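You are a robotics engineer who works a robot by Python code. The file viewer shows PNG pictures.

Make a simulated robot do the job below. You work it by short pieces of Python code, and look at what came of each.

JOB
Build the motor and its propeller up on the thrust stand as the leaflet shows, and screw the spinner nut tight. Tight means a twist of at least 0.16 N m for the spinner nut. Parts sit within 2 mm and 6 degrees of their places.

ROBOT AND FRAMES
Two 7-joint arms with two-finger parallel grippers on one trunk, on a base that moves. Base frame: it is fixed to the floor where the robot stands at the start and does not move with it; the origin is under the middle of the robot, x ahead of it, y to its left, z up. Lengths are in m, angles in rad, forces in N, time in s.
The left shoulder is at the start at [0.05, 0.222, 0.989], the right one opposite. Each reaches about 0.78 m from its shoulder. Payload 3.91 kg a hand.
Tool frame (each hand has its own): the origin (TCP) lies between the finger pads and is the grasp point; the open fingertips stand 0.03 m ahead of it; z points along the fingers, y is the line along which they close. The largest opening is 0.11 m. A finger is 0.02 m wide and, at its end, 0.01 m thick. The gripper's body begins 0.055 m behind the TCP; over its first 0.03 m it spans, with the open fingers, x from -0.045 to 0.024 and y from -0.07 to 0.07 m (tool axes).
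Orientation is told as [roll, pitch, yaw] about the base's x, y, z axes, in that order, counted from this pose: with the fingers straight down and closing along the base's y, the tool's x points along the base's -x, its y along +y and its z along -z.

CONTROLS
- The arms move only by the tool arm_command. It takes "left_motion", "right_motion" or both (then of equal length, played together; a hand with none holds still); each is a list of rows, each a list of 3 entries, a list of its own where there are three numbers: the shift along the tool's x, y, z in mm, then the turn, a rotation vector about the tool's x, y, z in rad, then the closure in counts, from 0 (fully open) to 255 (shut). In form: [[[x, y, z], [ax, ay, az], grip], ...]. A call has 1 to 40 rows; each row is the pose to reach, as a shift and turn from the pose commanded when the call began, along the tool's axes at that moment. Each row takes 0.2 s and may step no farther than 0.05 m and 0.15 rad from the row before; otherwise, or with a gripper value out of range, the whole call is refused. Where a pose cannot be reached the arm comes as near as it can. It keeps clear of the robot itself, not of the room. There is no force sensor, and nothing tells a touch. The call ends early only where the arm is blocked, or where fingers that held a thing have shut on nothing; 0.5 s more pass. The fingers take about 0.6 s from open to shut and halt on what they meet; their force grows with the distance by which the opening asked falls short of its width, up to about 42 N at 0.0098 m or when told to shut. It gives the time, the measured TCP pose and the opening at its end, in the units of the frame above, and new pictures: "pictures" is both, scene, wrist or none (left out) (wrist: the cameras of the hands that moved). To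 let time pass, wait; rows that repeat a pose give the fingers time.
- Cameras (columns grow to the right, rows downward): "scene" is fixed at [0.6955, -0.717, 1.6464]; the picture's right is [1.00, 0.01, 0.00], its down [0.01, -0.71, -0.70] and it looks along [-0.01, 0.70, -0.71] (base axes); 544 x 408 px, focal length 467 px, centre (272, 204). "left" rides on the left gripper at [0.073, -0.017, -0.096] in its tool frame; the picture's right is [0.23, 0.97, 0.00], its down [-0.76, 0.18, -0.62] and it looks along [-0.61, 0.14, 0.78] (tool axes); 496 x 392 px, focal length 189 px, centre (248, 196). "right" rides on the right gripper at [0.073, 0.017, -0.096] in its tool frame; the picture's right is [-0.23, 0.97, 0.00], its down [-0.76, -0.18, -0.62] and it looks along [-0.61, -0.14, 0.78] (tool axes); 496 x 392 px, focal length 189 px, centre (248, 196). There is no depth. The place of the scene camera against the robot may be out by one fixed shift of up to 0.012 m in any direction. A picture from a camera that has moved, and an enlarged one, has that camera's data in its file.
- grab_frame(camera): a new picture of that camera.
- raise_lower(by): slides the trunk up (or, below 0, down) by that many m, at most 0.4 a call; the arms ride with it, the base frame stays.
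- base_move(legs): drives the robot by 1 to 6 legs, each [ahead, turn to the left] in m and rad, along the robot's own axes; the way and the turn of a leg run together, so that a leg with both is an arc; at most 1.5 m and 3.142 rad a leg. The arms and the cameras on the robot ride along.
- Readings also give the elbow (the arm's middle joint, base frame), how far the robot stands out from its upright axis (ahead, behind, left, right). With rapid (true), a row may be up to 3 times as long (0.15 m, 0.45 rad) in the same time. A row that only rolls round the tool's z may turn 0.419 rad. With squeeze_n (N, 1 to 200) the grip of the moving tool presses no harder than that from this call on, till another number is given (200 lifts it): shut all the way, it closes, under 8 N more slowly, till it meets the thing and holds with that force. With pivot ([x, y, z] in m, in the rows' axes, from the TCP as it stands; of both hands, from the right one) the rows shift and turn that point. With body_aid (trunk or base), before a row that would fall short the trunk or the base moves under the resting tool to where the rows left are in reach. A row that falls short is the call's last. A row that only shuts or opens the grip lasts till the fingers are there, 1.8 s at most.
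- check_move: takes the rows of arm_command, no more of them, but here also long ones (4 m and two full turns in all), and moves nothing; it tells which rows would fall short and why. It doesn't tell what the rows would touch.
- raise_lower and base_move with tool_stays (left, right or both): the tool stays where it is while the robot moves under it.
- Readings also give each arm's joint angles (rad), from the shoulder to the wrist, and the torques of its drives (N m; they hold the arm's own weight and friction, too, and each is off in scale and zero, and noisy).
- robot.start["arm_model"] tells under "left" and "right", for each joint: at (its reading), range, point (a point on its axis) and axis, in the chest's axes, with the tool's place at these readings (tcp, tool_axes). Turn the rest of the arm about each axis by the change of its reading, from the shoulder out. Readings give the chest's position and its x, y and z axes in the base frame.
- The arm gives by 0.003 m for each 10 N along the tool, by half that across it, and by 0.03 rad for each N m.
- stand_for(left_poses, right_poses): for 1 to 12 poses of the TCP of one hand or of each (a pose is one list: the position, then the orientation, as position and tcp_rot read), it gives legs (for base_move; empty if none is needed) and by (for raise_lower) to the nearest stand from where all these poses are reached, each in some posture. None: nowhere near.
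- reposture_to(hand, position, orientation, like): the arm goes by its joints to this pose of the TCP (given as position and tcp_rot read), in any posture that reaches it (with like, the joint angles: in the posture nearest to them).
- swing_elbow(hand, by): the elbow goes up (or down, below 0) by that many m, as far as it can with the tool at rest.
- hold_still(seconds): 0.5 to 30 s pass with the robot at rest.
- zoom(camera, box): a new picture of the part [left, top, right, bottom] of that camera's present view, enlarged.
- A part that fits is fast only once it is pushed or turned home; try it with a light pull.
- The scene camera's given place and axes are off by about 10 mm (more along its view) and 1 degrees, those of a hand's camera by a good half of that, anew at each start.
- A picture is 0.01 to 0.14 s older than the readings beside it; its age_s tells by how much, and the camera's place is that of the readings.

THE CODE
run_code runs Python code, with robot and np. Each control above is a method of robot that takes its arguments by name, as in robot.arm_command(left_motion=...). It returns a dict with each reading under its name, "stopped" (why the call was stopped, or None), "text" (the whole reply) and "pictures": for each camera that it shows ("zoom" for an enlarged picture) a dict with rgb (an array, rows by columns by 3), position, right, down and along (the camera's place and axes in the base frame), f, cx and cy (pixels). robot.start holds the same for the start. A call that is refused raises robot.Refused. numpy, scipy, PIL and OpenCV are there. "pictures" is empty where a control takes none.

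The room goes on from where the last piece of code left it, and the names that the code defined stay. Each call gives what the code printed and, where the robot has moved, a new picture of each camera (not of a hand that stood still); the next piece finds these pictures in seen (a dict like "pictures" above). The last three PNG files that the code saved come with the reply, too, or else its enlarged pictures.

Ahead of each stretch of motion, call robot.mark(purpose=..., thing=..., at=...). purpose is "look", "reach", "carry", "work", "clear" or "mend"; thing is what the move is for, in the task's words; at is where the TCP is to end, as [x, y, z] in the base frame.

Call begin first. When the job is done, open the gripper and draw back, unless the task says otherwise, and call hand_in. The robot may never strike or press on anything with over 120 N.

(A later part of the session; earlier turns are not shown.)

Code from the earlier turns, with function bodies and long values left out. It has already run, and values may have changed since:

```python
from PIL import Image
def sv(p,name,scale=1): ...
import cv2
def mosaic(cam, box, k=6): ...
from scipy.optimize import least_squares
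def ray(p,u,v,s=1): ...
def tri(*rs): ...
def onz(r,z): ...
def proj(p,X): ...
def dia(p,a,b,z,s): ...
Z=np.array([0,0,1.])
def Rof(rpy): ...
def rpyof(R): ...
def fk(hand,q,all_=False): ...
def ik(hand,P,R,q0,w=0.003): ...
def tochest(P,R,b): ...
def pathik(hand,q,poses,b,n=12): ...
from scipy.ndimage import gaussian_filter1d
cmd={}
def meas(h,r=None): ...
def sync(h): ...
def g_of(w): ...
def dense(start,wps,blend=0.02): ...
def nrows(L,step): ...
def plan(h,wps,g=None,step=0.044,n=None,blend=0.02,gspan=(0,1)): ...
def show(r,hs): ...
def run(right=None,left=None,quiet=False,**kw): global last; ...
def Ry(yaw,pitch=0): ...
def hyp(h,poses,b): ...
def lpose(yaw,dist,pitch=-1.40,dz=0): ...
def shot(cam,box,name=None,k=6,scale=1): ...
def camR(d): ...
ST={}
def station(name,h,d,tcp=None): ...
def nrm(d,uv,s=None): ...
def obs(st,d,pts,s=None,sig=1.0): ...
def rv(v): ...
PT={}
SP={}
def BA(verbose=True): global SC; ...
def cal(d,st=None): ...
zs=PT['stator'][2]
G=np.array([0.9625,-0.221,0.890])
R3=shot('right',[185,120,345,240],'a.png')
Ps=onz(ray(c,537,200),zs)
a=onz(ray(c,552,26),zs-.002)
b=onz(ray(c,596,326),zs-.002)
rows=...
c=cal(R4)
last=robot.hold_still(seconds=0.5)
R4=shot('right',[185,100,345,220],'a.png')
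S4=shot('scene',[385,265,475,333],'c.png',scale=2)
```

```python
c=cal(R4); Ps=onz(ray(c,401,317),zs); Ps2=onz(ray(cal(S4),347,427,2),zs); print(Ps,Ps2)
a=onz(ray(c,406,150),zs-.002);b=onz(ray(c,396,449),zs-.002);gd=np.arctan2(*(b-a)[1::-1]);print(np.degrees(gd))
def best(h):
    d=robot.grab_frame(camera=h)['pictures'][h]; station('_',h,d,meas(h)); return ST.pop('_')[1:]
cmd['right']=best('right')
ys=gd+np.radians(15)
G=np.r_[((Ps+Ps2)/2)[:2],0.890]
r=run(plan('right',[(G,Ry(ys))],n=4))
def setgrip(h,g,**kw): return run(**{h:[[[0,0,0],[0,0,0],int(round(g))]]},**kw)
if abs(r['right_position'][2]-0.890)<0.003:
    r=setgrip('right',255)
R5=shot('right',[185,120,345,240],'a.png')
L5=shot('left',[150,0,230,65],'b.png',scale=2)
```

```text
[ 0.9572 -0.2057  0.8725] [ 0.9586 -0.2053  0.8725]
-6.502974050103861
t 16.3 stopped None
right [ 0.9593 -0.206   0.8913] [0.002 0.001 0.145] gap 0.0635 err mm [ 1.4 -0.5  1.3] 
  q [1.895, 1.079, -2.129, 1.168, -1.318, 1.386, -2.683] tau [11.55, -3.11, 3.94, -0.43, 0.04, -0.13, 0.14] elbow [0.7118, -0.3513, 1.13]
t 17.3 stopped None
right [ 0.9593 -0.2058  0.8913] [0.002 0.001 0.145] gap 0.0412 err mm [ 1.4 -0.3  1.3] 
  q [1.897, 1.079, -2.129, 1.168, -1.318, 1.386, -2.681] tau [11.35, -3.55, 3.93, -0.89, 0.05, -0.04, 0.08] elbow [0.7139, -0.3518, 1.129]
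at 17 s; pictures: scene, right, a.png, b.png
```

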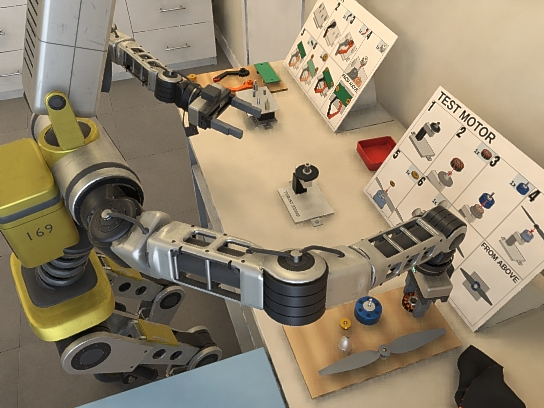

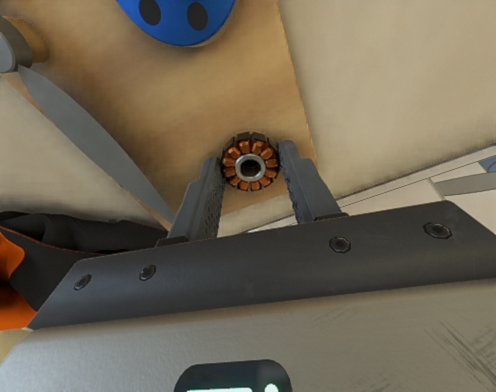

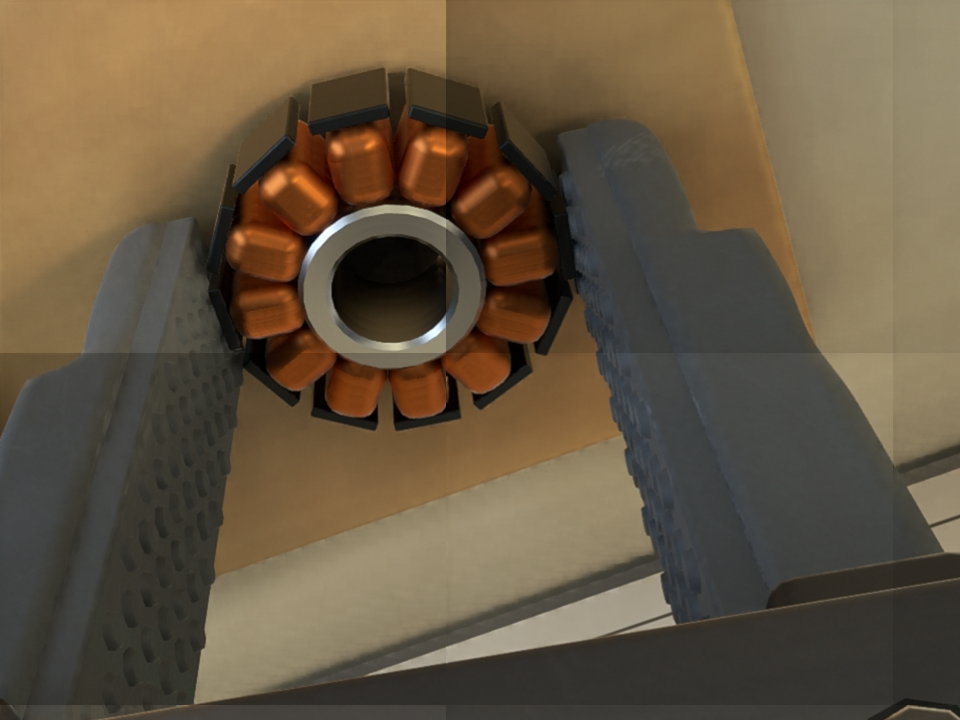

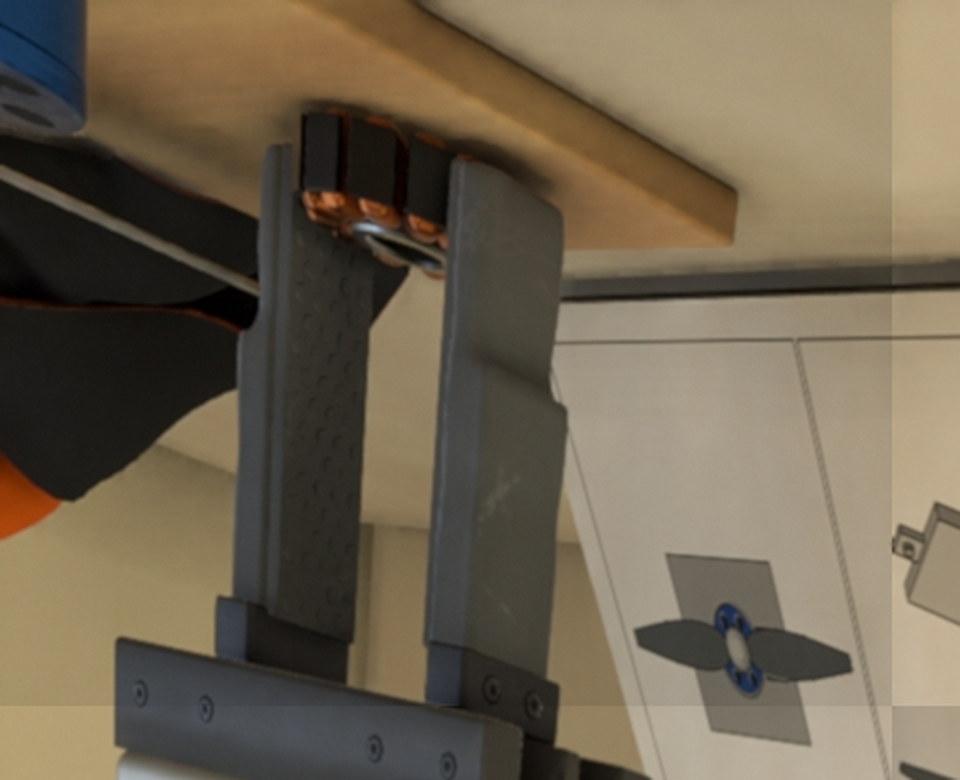

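```python
P,R=best('right'); c=cal(R5,(P,R)); Ps=onz(ray(c,393,289),zs); off=R.T@(Ps-P); print('in hand',off, Ps)
TUBE=PT['tube'].copy()
YP=0.606
Rt=Ry(YP); T=TUBE+[0,0,0.0155+0.006]-Rt@off
robot.mark(purpose='carry',thing='stator',at=(T-[0,0,0.025]).tolist())
p0=cmd['right'][0]
r=run(plan('right',[(p0+[0,0,0.07],Ry(ys)),(T+[0.015,-0.025,0.03],Rt),(T,Rt)],blend=0.02))
def looks(n):
    a=shot('right',[185,110,345,230],'a.png')
    b=shot('left',[210,45,292,110],'b.png',scale=2)
    c=shot('scene',[270,130,345,190],'c.png',scale=2)
    return a,b,c
R6,L6,S6=looks(6)
```

```text
in hand [0.0015 0.0002 0.0183] [ 0.957  -0.2054  0.8725]
t 20.4 stopped None
right [0.7626 0.0901 1.0112] [-0.002 -0.002  0.605] gap 0.0412 err mm [0.7 1.6 1.4] 
  q [2.065, 0.496, -1.929, 1.491, -1.136, 1.506, -2.26] tau [13.8, -0.98, 4.54, -1.97, 0.11, -0.11, 0.04] elbow [0.72, -0.1947, 1.2105]
at 20 s; pictures: scene, right, a.png, b.png, c.png
```

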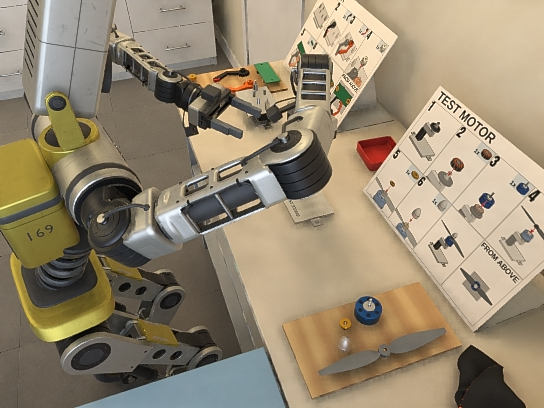

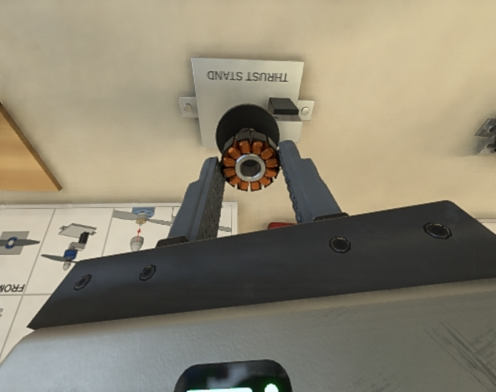

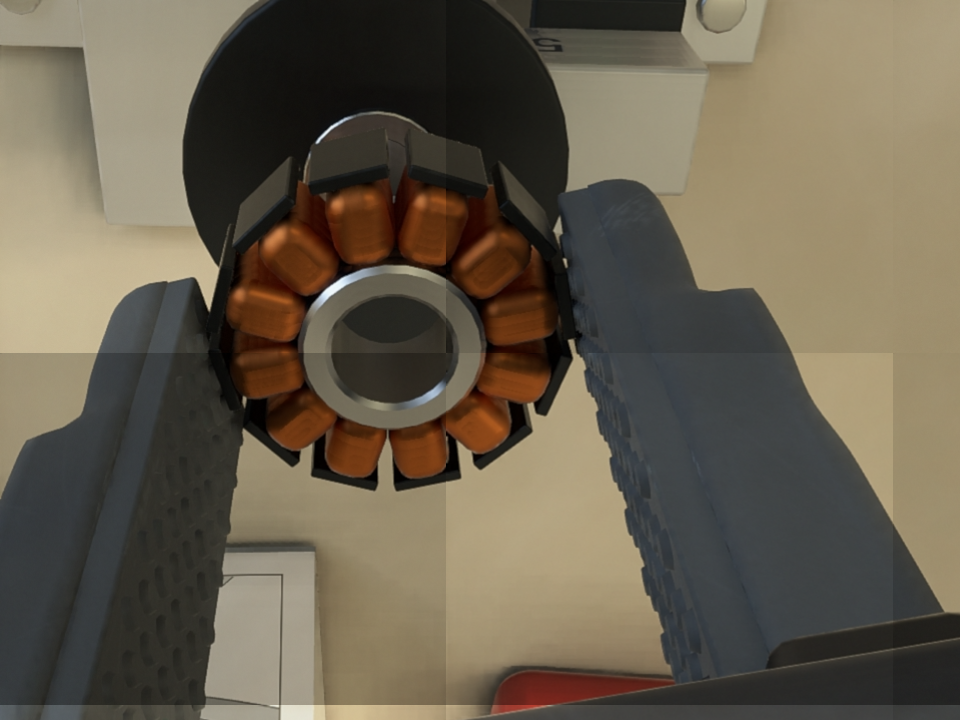

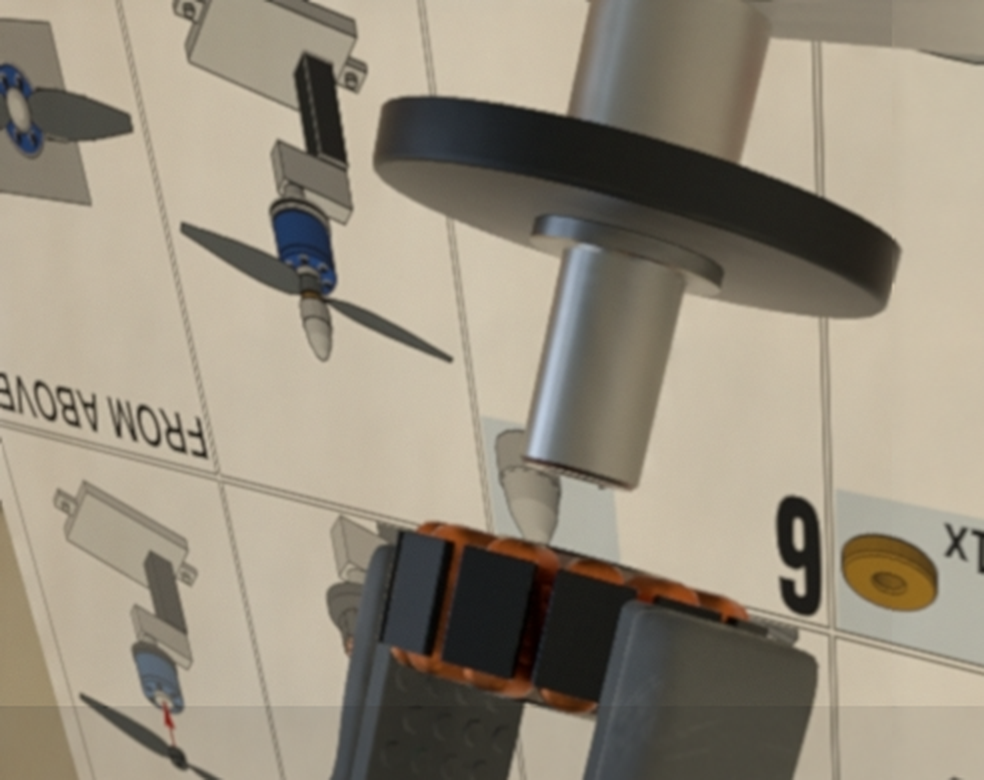

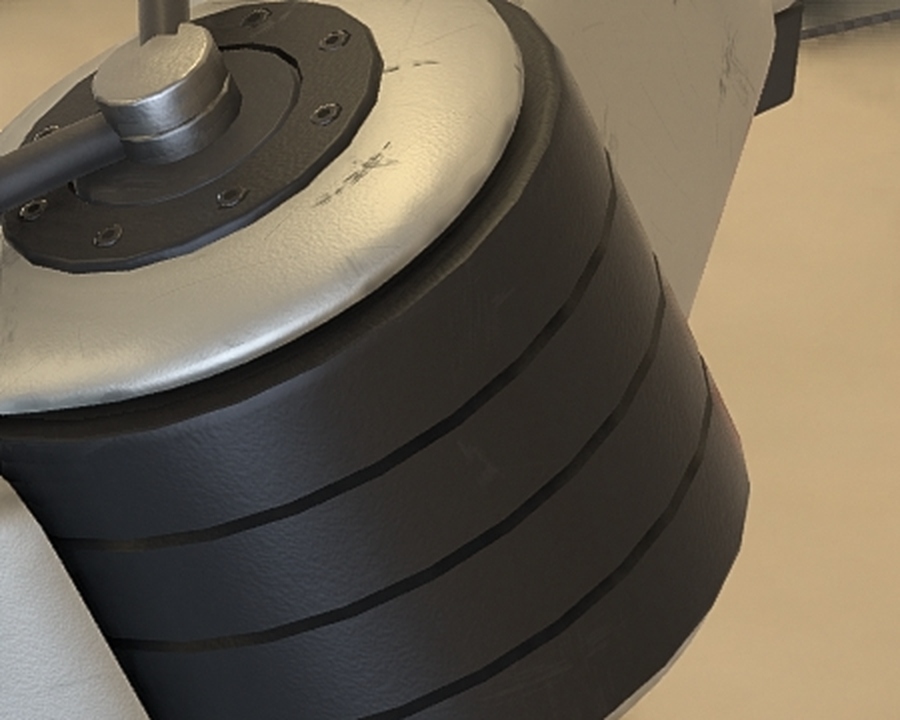

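```python
from scipy.ndimage import map_coordinates
def fitc(c,ctr,r,rng=(0,360),w=0.0015,fixr=False,iters=3,draw=None,pol=0):
    img=cv2.GaussianBlur(c['rgb'].astype(np.float32),(0,0),1.0); ctr=np.array(ctr,float)
    rngs=rng if isinstance(rng,list) else [rng]
    th=np.radians(np.concatenate([np.arange(a,b,2.) for a,b in rngs]))
    for it in range(iters):
        dr=np.linspace(-w,w,61)
        X=ctr+np.stack([np.cos(th),np.sin(th),0*th],1)[:,None,:]*(r+dr)[None,:,None]
        uv=proj(c,X)-0.5
        I=np.stack([map_coordinates(img[...,k],[uv[...,1],uv[...,0]],order=1,mode='nearest') for k in range(3)],-1)
        D=gaussian_filter1d(I,1.5,axis=1,order=1); g=np.linalg.norm(D,axis=2) if pol==0 else pol*D.sum(2)
        j=g.argmax(1); E=X[np.arange(len(th)),j]
        s=least_squares(lambda p:np.linalg.norm(E[:,:2]-p[:2],axis=1)-(r if fixr else p[2]),np.r_[ctr[:2],r],loss='cauchy',f_scale=0.00012,x_scale=0.001)
        ctr[:2]=s.x[:2]; r=r if fixr else s.x[2]; w=max(w*0.55,0.0004)
    if draw is not None:
        for p in proj(c,E): cv2.circle(draw,(int(p[0]),int(p[1])),1,(0,255,0),-1)
    return ctr,round(r,5),round(float(np.median(np.abs(s.fun))),5)
def side(d,name='b.png',ctr=None,half=(0.035,0.04),k=12,lines=(0,)):
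    c=cal(d); ctr=np.r_[TUBE[:2],0.975] if ctr is None else np.array(ctr)
    f=ctr-c['position'];f[2]=0;f/=np.linalg.norm(f);rt=np.cross(f,Z)
    W=int(2000*half[0]*k);H=int(2000*half[1]*k)
    xs=(np.arange(W)+.5-W/2)/k/1000;zz=-(np.arange(H)+.5-H/2)/k/1000
    uv=proj(c,ctr+xs[None,:,None]*rt+zz[:,None,None]*Z)-0.5
    im=cv2.remap(c['rgb'],uv[...,0].astype(np.float32),uv[...,1].astype(np.float32),cv2.INTER_CUBIC)
    raw=im.copy()
    for z in np.arange(0.93,1.06,0.005):
        y=int(H/2-(z-ctr[2])*1000*k);cv2.line(im,(0,y),(25,y),(255,0,0),1);cv2.putText(im,'%.0f'%(z*1000),(28,y+5),0,0.5,(255,0,0),1)
    for l in lines:
        for y in range(0,H,16): cv2.line(im,(int(W/2+l*k),y),(int(W/2+l*k),y+4),(0,255,0),1)
    Image.fromarray(im).save(name); print('side: right dir',rt,'dist',np.linalg.norm((ctr-c['position'])[:2]),'cam z',c['position'][2]); return raw
R6=shot('right',[170,50,335,215]); P,R=best('right'); c=cal(R6,(P,R)); dr=R6['rgb'].copy()
a=fitc(c,P+R@off-[0,0,0.0007],0.011,draw=dr,w=0.0008);print('ring',a)
print('ring in',fitc(c,P+R@off,0.008,rng=(150,280),draw=dr,w=0.0008))
b=fitc(c,PT['disc'],0.0268,rng=[(95,135),(290,335)],draw=dr);print('disc',b)
print('disc low',fitc(c,PT['disc']-[0,0,0.005],0.0268,rng=[(130,295)],draw=dr))
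print('flange',fitc(c,PT['fl']-[0,0,0.002],0.01,rng=[(170,280)],fixr=True,draw=dr,pol=-1))
Image.fromarray(dr).save('a.png')
L6=shot('left',[205,35,310,135]);side(L6,lines=(0,-21,21,-6.5,6.5));
```

```text
ring (array([0.7625, 0.0896, 0.9921]), np.float64(0.01039), 4e-05)
ring in (array([0.7606, 0.0893, 0.9928]), np.float64(0.00671), 0.00013)
disc (array([0.7611, 0.0875, 0.9477]), np.float64(0.02703), 4e-05)
disc low (array([0.7615, 0.0877, 0.9427]), np.float64(0.02732), 6e-05)
flange (array([0.7614, 0.0875, 0.9491]), 0.01, 3e-05)
side: right dir [-0.3663 -0.9305  0.    ] dist 0.2786865380317236 cam z 0.9838451362954451
at 20 s; pictures: a.png, b.png
```

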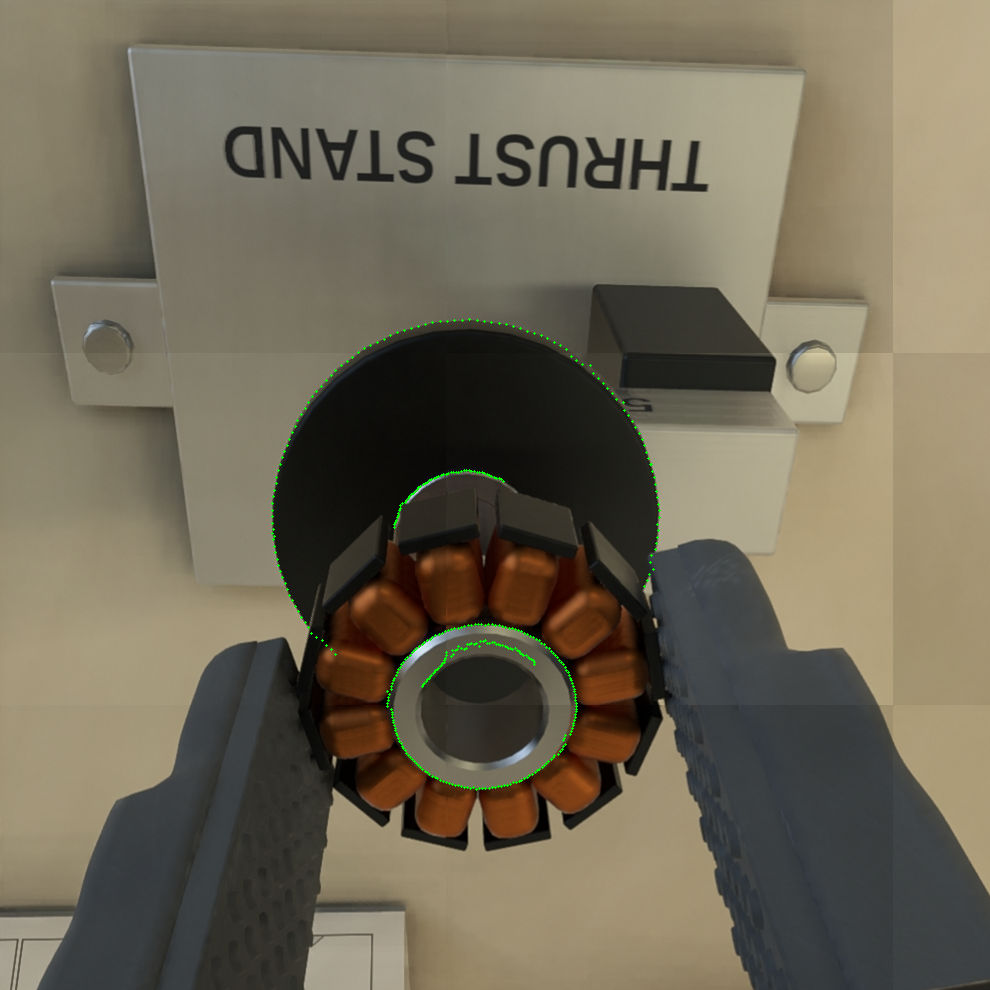

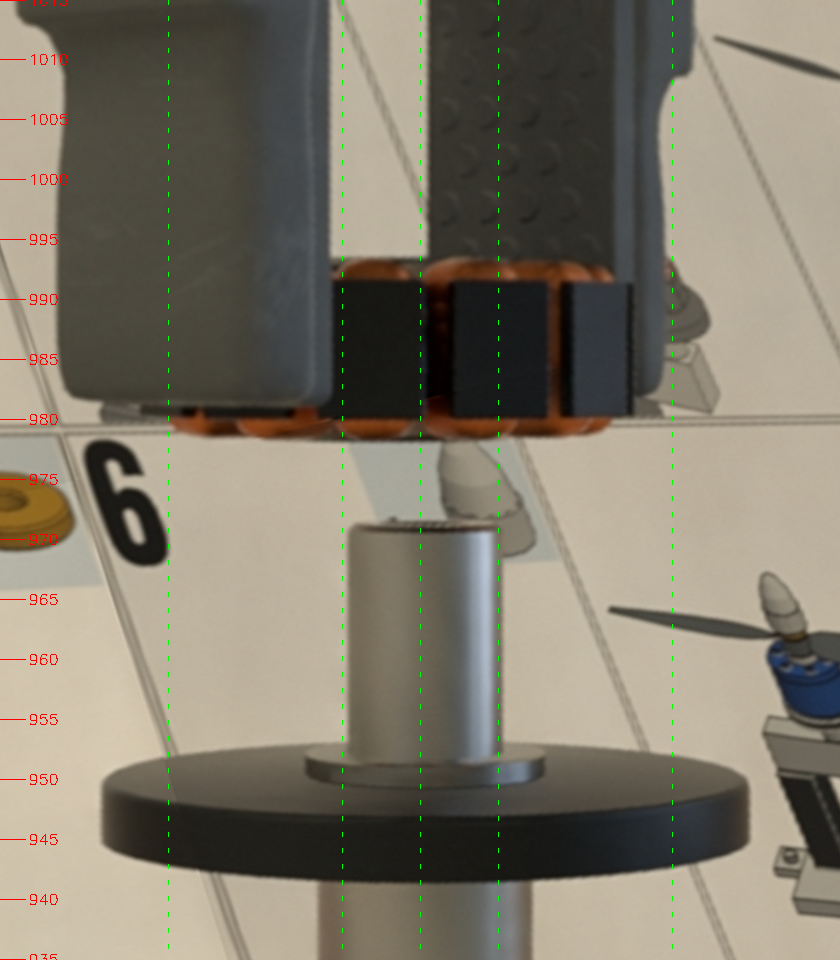

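```python
def rel(d,n=2,h='right',g=None,dR=None,**kw):
    P,R=cmd[h]; R=R if dR is None else rv(dR)@R
    return run(**{h:plan(h,[(P+np.array(d)/1000,R)],n=n,g=g)},**kw)
r=rel([-1.9,-2.5,-5],n=2)
ZD=0.949
def stator_check():
    d=shot('right',[170,50,335,215]); P,R=best('right'); c=cal(d,(P,R)); dr=d['rgb'].copy()
    a=fitc(c,P+R@off-[0,0,0.0007],0.0104,draw=dr,w=0.0008);print('ring',a)
    b=fitc(c,np.r_[TUBE[:2],ZD-0.005],0.027,rng=[(140,285)],draw=dr,fixr=True);print('disc low',b,'offset',1000*(a[0]-b[0]))
    Image.fromarray(dr).save('a.png')
    side(shot('left',[205,35,310,135]),lines=(0,-21,21,-6.5,6.5))
stator_check()
```

```text
t 21.1 stopped None
right [0.7601 0.0881 1.0051] [-0.002 -0.002  0.605] gap 0.0412 err mm [0.1 2.1 0.3] 
  q [2.059, 0.504, -1.932, 1.511, -1.143, 1.494, -2.25] tau [13.72, -0.19, 4.46, -1.68, 0.04, -0.14, 0.11] elbow [0.7186, -0.1995, 1.207]
ring (array([0.7599, 0.0886, 0.9853]), np.float64(0.01039), 4e-05)
disc low (array([0.76  , 0.0883, 0.944 ]), 0.027, 5e-05) offset [-0.1128  0.2876 41.2867]
side: right dir [-0.3671 -0.9302  0.    ] dist 0.2786138941142042 cam z 0.9836937707839551
at 21 s; pictures: scene, right, a.png, b.png
```

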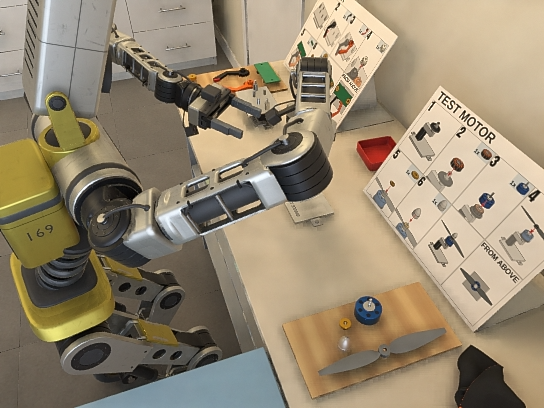

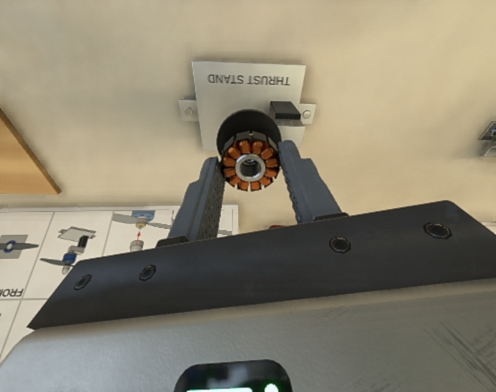

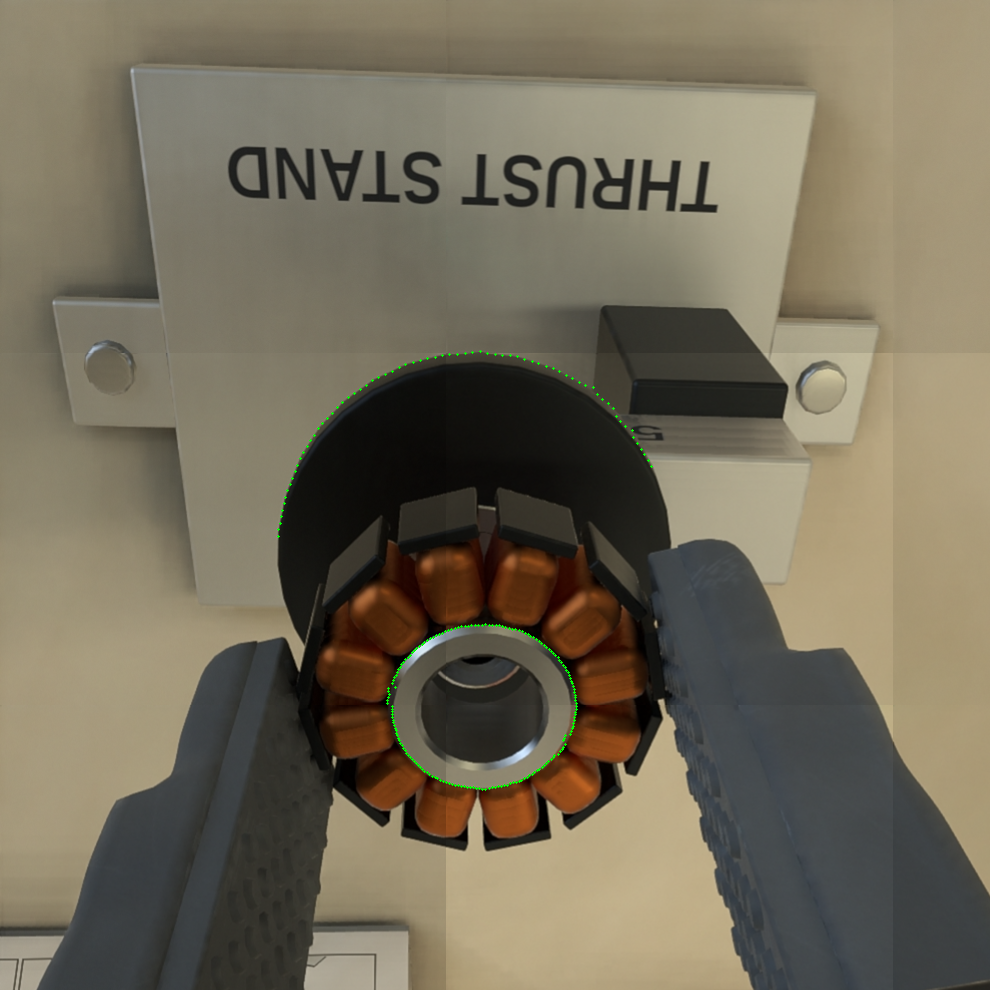

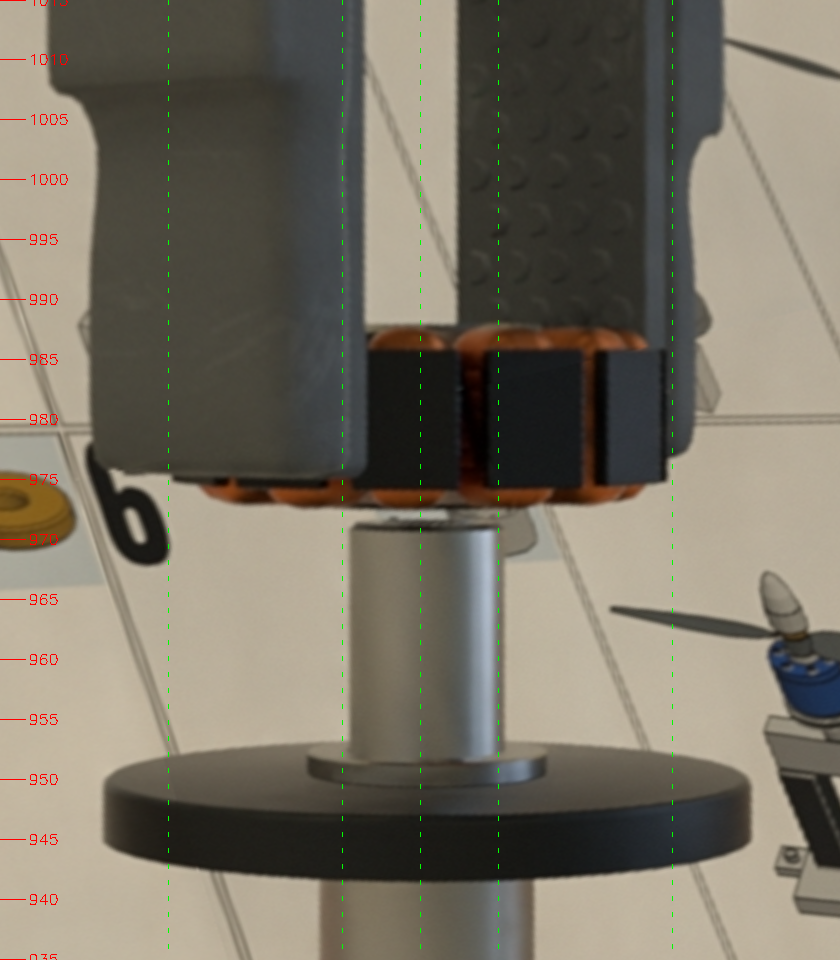

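```python
P,R=cmd['right']
r=run(plan('right',[(P+np.array([-0.1,-0.5,-1.5])/1000,R),(P+np.array([-0.1,-0.5,-24.5])/1000,R)],n=7,blend=0))
stator_check()
```

```text
t 22.7 stopped None
right [0.761  0.0869 0.985 ] [ 0.    -0.006  0.604] gap 0.0412 err mm [1.1 1.4 4.7] 
  q [2.025, 0.517, -1.943, 1.541, -1.176, 1.452, -2.234] tau [9.47, -0.6, 2.11, -0.42, 0.04, 0.11, 0.11] elbow [0.7249, -0.1995, 1.2008]
ring (array([0.7607, 0.0871, 0.9649]), np.float64(0.01041), 4e-05)
disc low (array([0.7609, 0.0877, 0.944 ]), 0.027, 6e-05) offset [-0.2066 -0.5483 20.9306]
side: right dir [-0.3668 -0.9303  0.    ] dist 0.279002441331907 cam z 0.9837373298642705
at 23 s; pictures: scene, right, a.png, b.png
```

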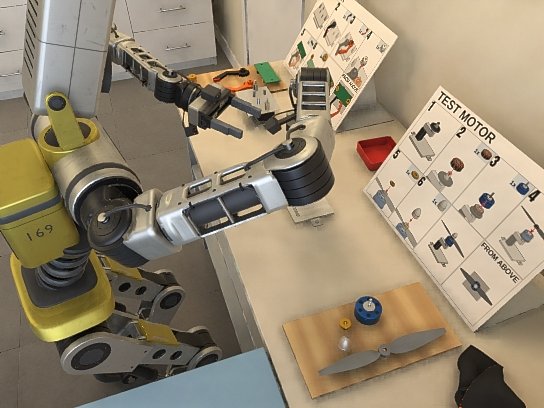

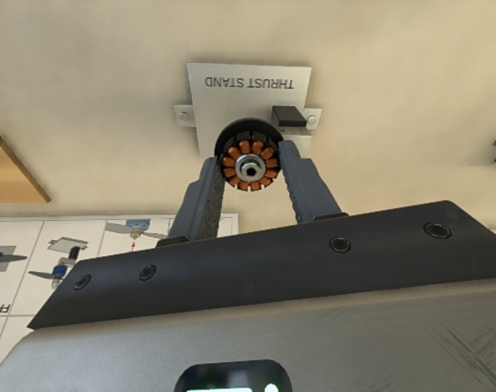

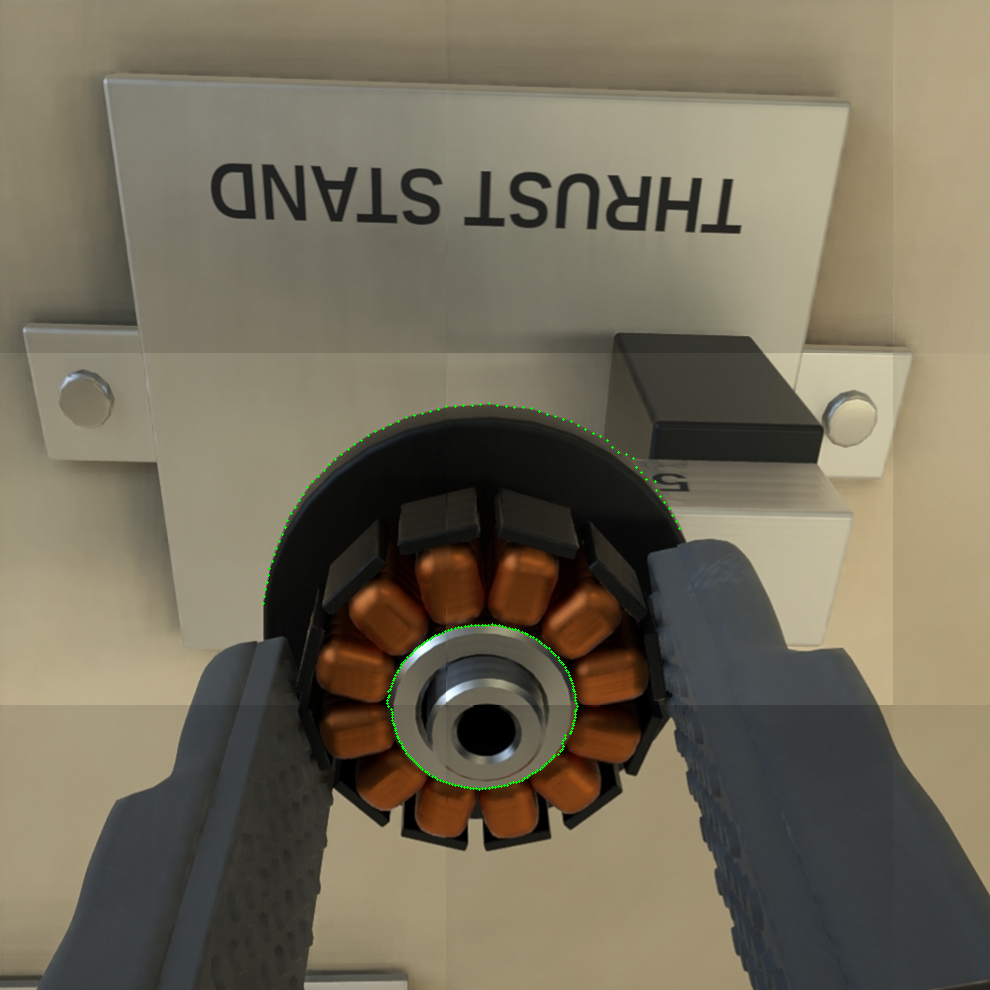

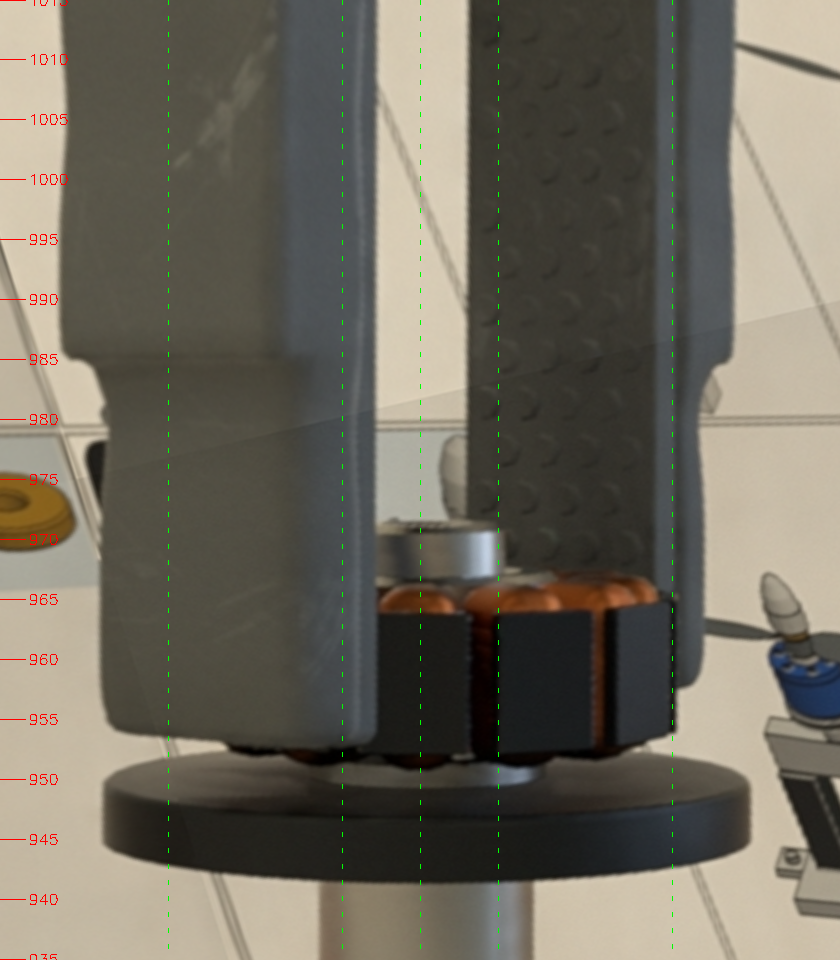

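```python
robot.mark(purpose='work',thing='stator',at=[0.7605,0.0875,0.987])
r=rel([0,0.2,7],n=3)
stator_check()
```

```text
t 23.6 stopped None
right [0.7609 0.0875 0.9865] [ 0.002 -0.002  0.603] gap 0.0412 err mm [ 1.   1.8 -0.8] 
  q [2.026, 0.518, -1.939, 1.538, -1.173, 1.459, -2.239] tau [14.86, 0.05, 3.83, -2.22, -0.25, 0.73, 0.08] elbow [0.7249, -0.1995, 1.2008]
ring (array([0.7604, 0.0872, 0.9672]), np.float64(0.01039), 5e-05)
disc low (array([0.7606, 0.0877, 0.944 ]), 0.027, 5e-05) offset [-0.1768 -0.5304 23.2419]
side: right dir [-0.3673 -0.9301  0.    ] dist 0.278803202737664 cam z 0.9836423073540289
at 24 s; pictures: scene, a.png, b.png
```

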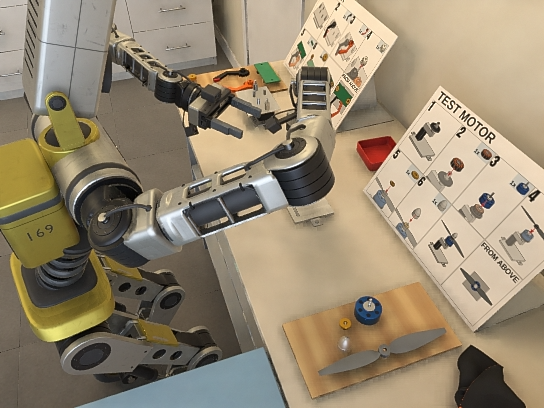

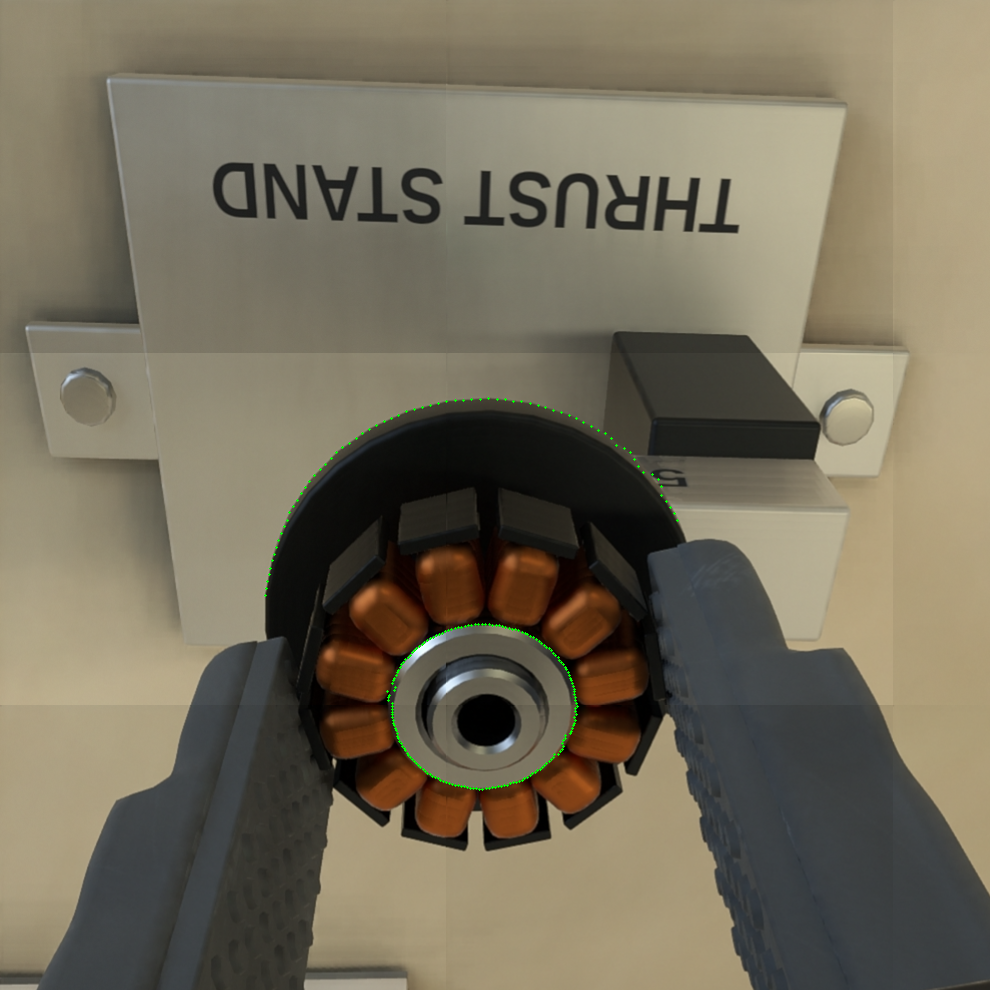

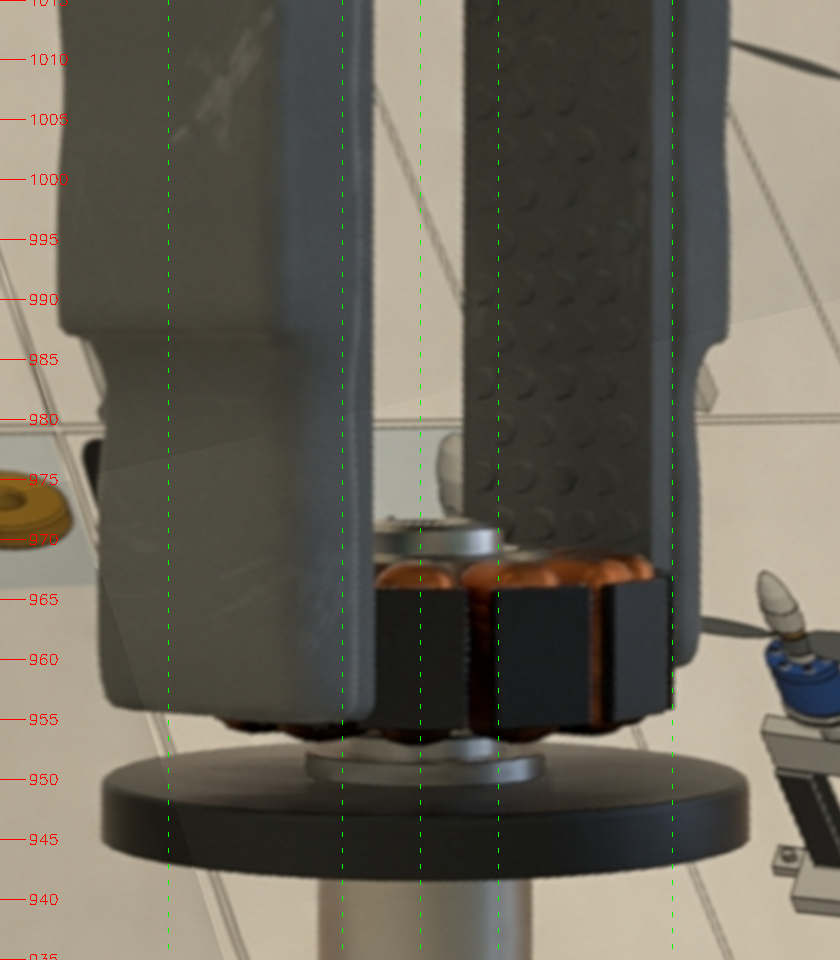

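```python
robot.mark(purpose='work',thing='stator',at=[0.7605,0.0875,0.9845])
r=rel([0.1,0.4,-10.5],n=4)
r=rel([0,0,8.8],n=3)
stator_check()
```

```text
t 24.7 stopped None
right [0.759  0.0873 0.9849] [ 0.002 -0.006  0.604] gap 0.0412 err mm [-1.   1.2  8.1] 
  q [2.021, 0.518, -1.939, 1.541, -1.182, 1.454, -2.234] tau [7.16, -0.71, 0.76, 0.32, 0.0, -0.05, 0.11] elbow [0.7236, -0.1988, 1.1991]
t 25.7 stopped None
right [0.7606 0.0878 0.9864] [-0.002 -0.002  0.605] gap 0.0412 err mm [0.6 1.7 0.8] 
  q [2.023, 0.515, -1.936, 1.536, -1.176, 1.464, -2.234] tau [14.25, -0.62, 4.53, -1.74, 0.05, -0.02, 0.06] elbow [0.7245, -0.1966, 1.1979]
ring (array([0.7605, 0.0865, 0.967 ]), np.float64(0.01039), 5e-05)
disc low (array([0.7608, 0.087 , 0.944 ]), 0.027, 4e-05) offset [-0.3024 -0.4722 22.9806]
side: right dir [-0.3677 -0.9299  0.    ] dist 0.2787110366889969 cam z 0.9838919655321794
at 26 s; pictures: scene, a.png, b.png
```

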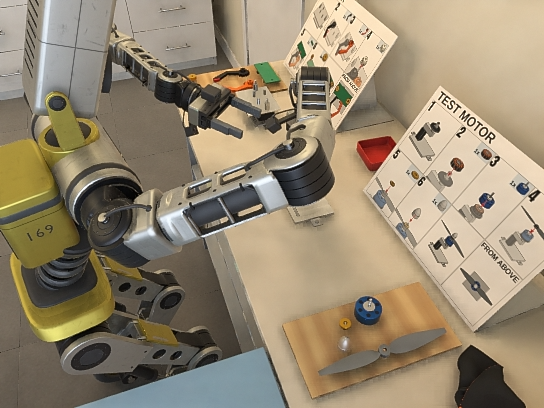

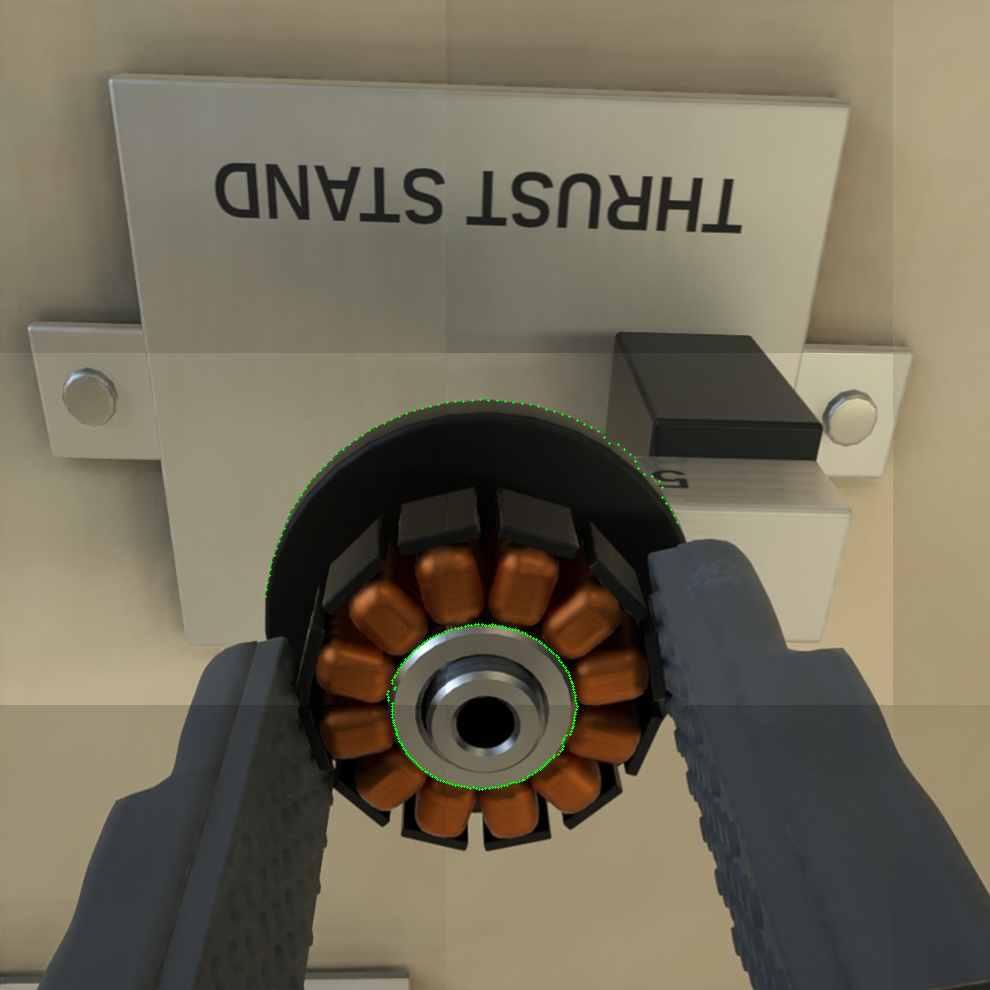

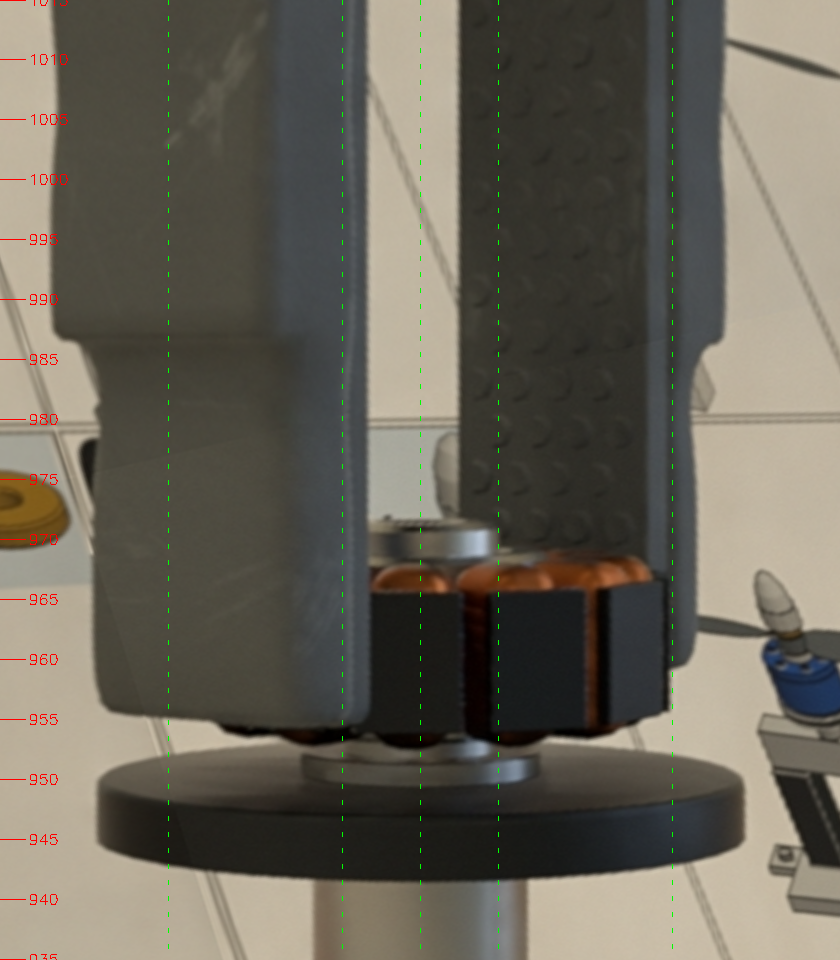

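```python
robot.mark(purpose='carry',thing='stator',at=[0.7605,0.0875,0.9845])
r=rel([0,0,-2.2],n=1)
robot.mark(purpose='clear',thing='stator',at=[0.7605,0.0875,1.03])
r=setgrip('right',g_of(0.072))
cmd['right']=best('right')
G=np.array([0.8665,-0.2265,0.895])
robot.mark(purpose='reach',thing='motor bell',at=G.tolist())
p0=cmd['right'][0]
r=run(plan('right',[(p0+[0,0,0.06],Ry(YP)),(G+[0,0,0.085],Ry(0.082)),(G+[0,0,0.025],Ry(0.082))],blend=0.018))
R7=shot('right',[160,70,345,220],'a.png')
side(shot('left',[205,35,310,135]),lines=(0,-21,21,-6.5,6.5));
S7=shot('scene',[275,270,470,408],'c.png',scale=1.3)
```

```text
t 26.1 stopped None
right [0.7613 0.088  0.9845] [-0.002 -0.002  0.605] gap 0.0412 err mm [1.3 1.9 1.1] 
  q [2.019, 0.515, -1.936, 1.538, -1.18, 1.461, -2.234] tau [12.97, -0.22, 4.2, -1.54, 0.04, -0.13, 0.06] elbow [0.7262, -0.1944, 1.1986]
t 26.6 stopped None
right [0.7605 0.0876 0.9838] [-0.002 -0.002  0.605] gap 0.0723 err mm [0.5 1.5 0.4] 
  q [2.018, 0.515, -1.937, 1.539, -1.182, 1.459, -2.232] tau [13.39, -0.47, 4.24, -1.4, 0.07, -0.08, 0.1] elbow [0.7266, -0.1964, 1.201]
t 29.7 stopped None
right [ 0.8678 -0.229   0.9193] [-0.004  0.003  0.083] gap 0.0723 err mm [ 1.3 -2.5 -0.7] 
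  q [2.126, 1.391, -2.142, 1.681, -1.478, 1.543, -2.381] tau [8.31, -4.95, 4.78, 0.44, 0.05, -0.14, 0.07] elbow [0.6639, -0.4296, 1.118]
side: right dir [-0.3676 -0.93    0.    ] dist 0.2786455850438648 cam z 0.9838895643537777
at 30 s; pictures: scene, right, a.png, b.png, c.png
```

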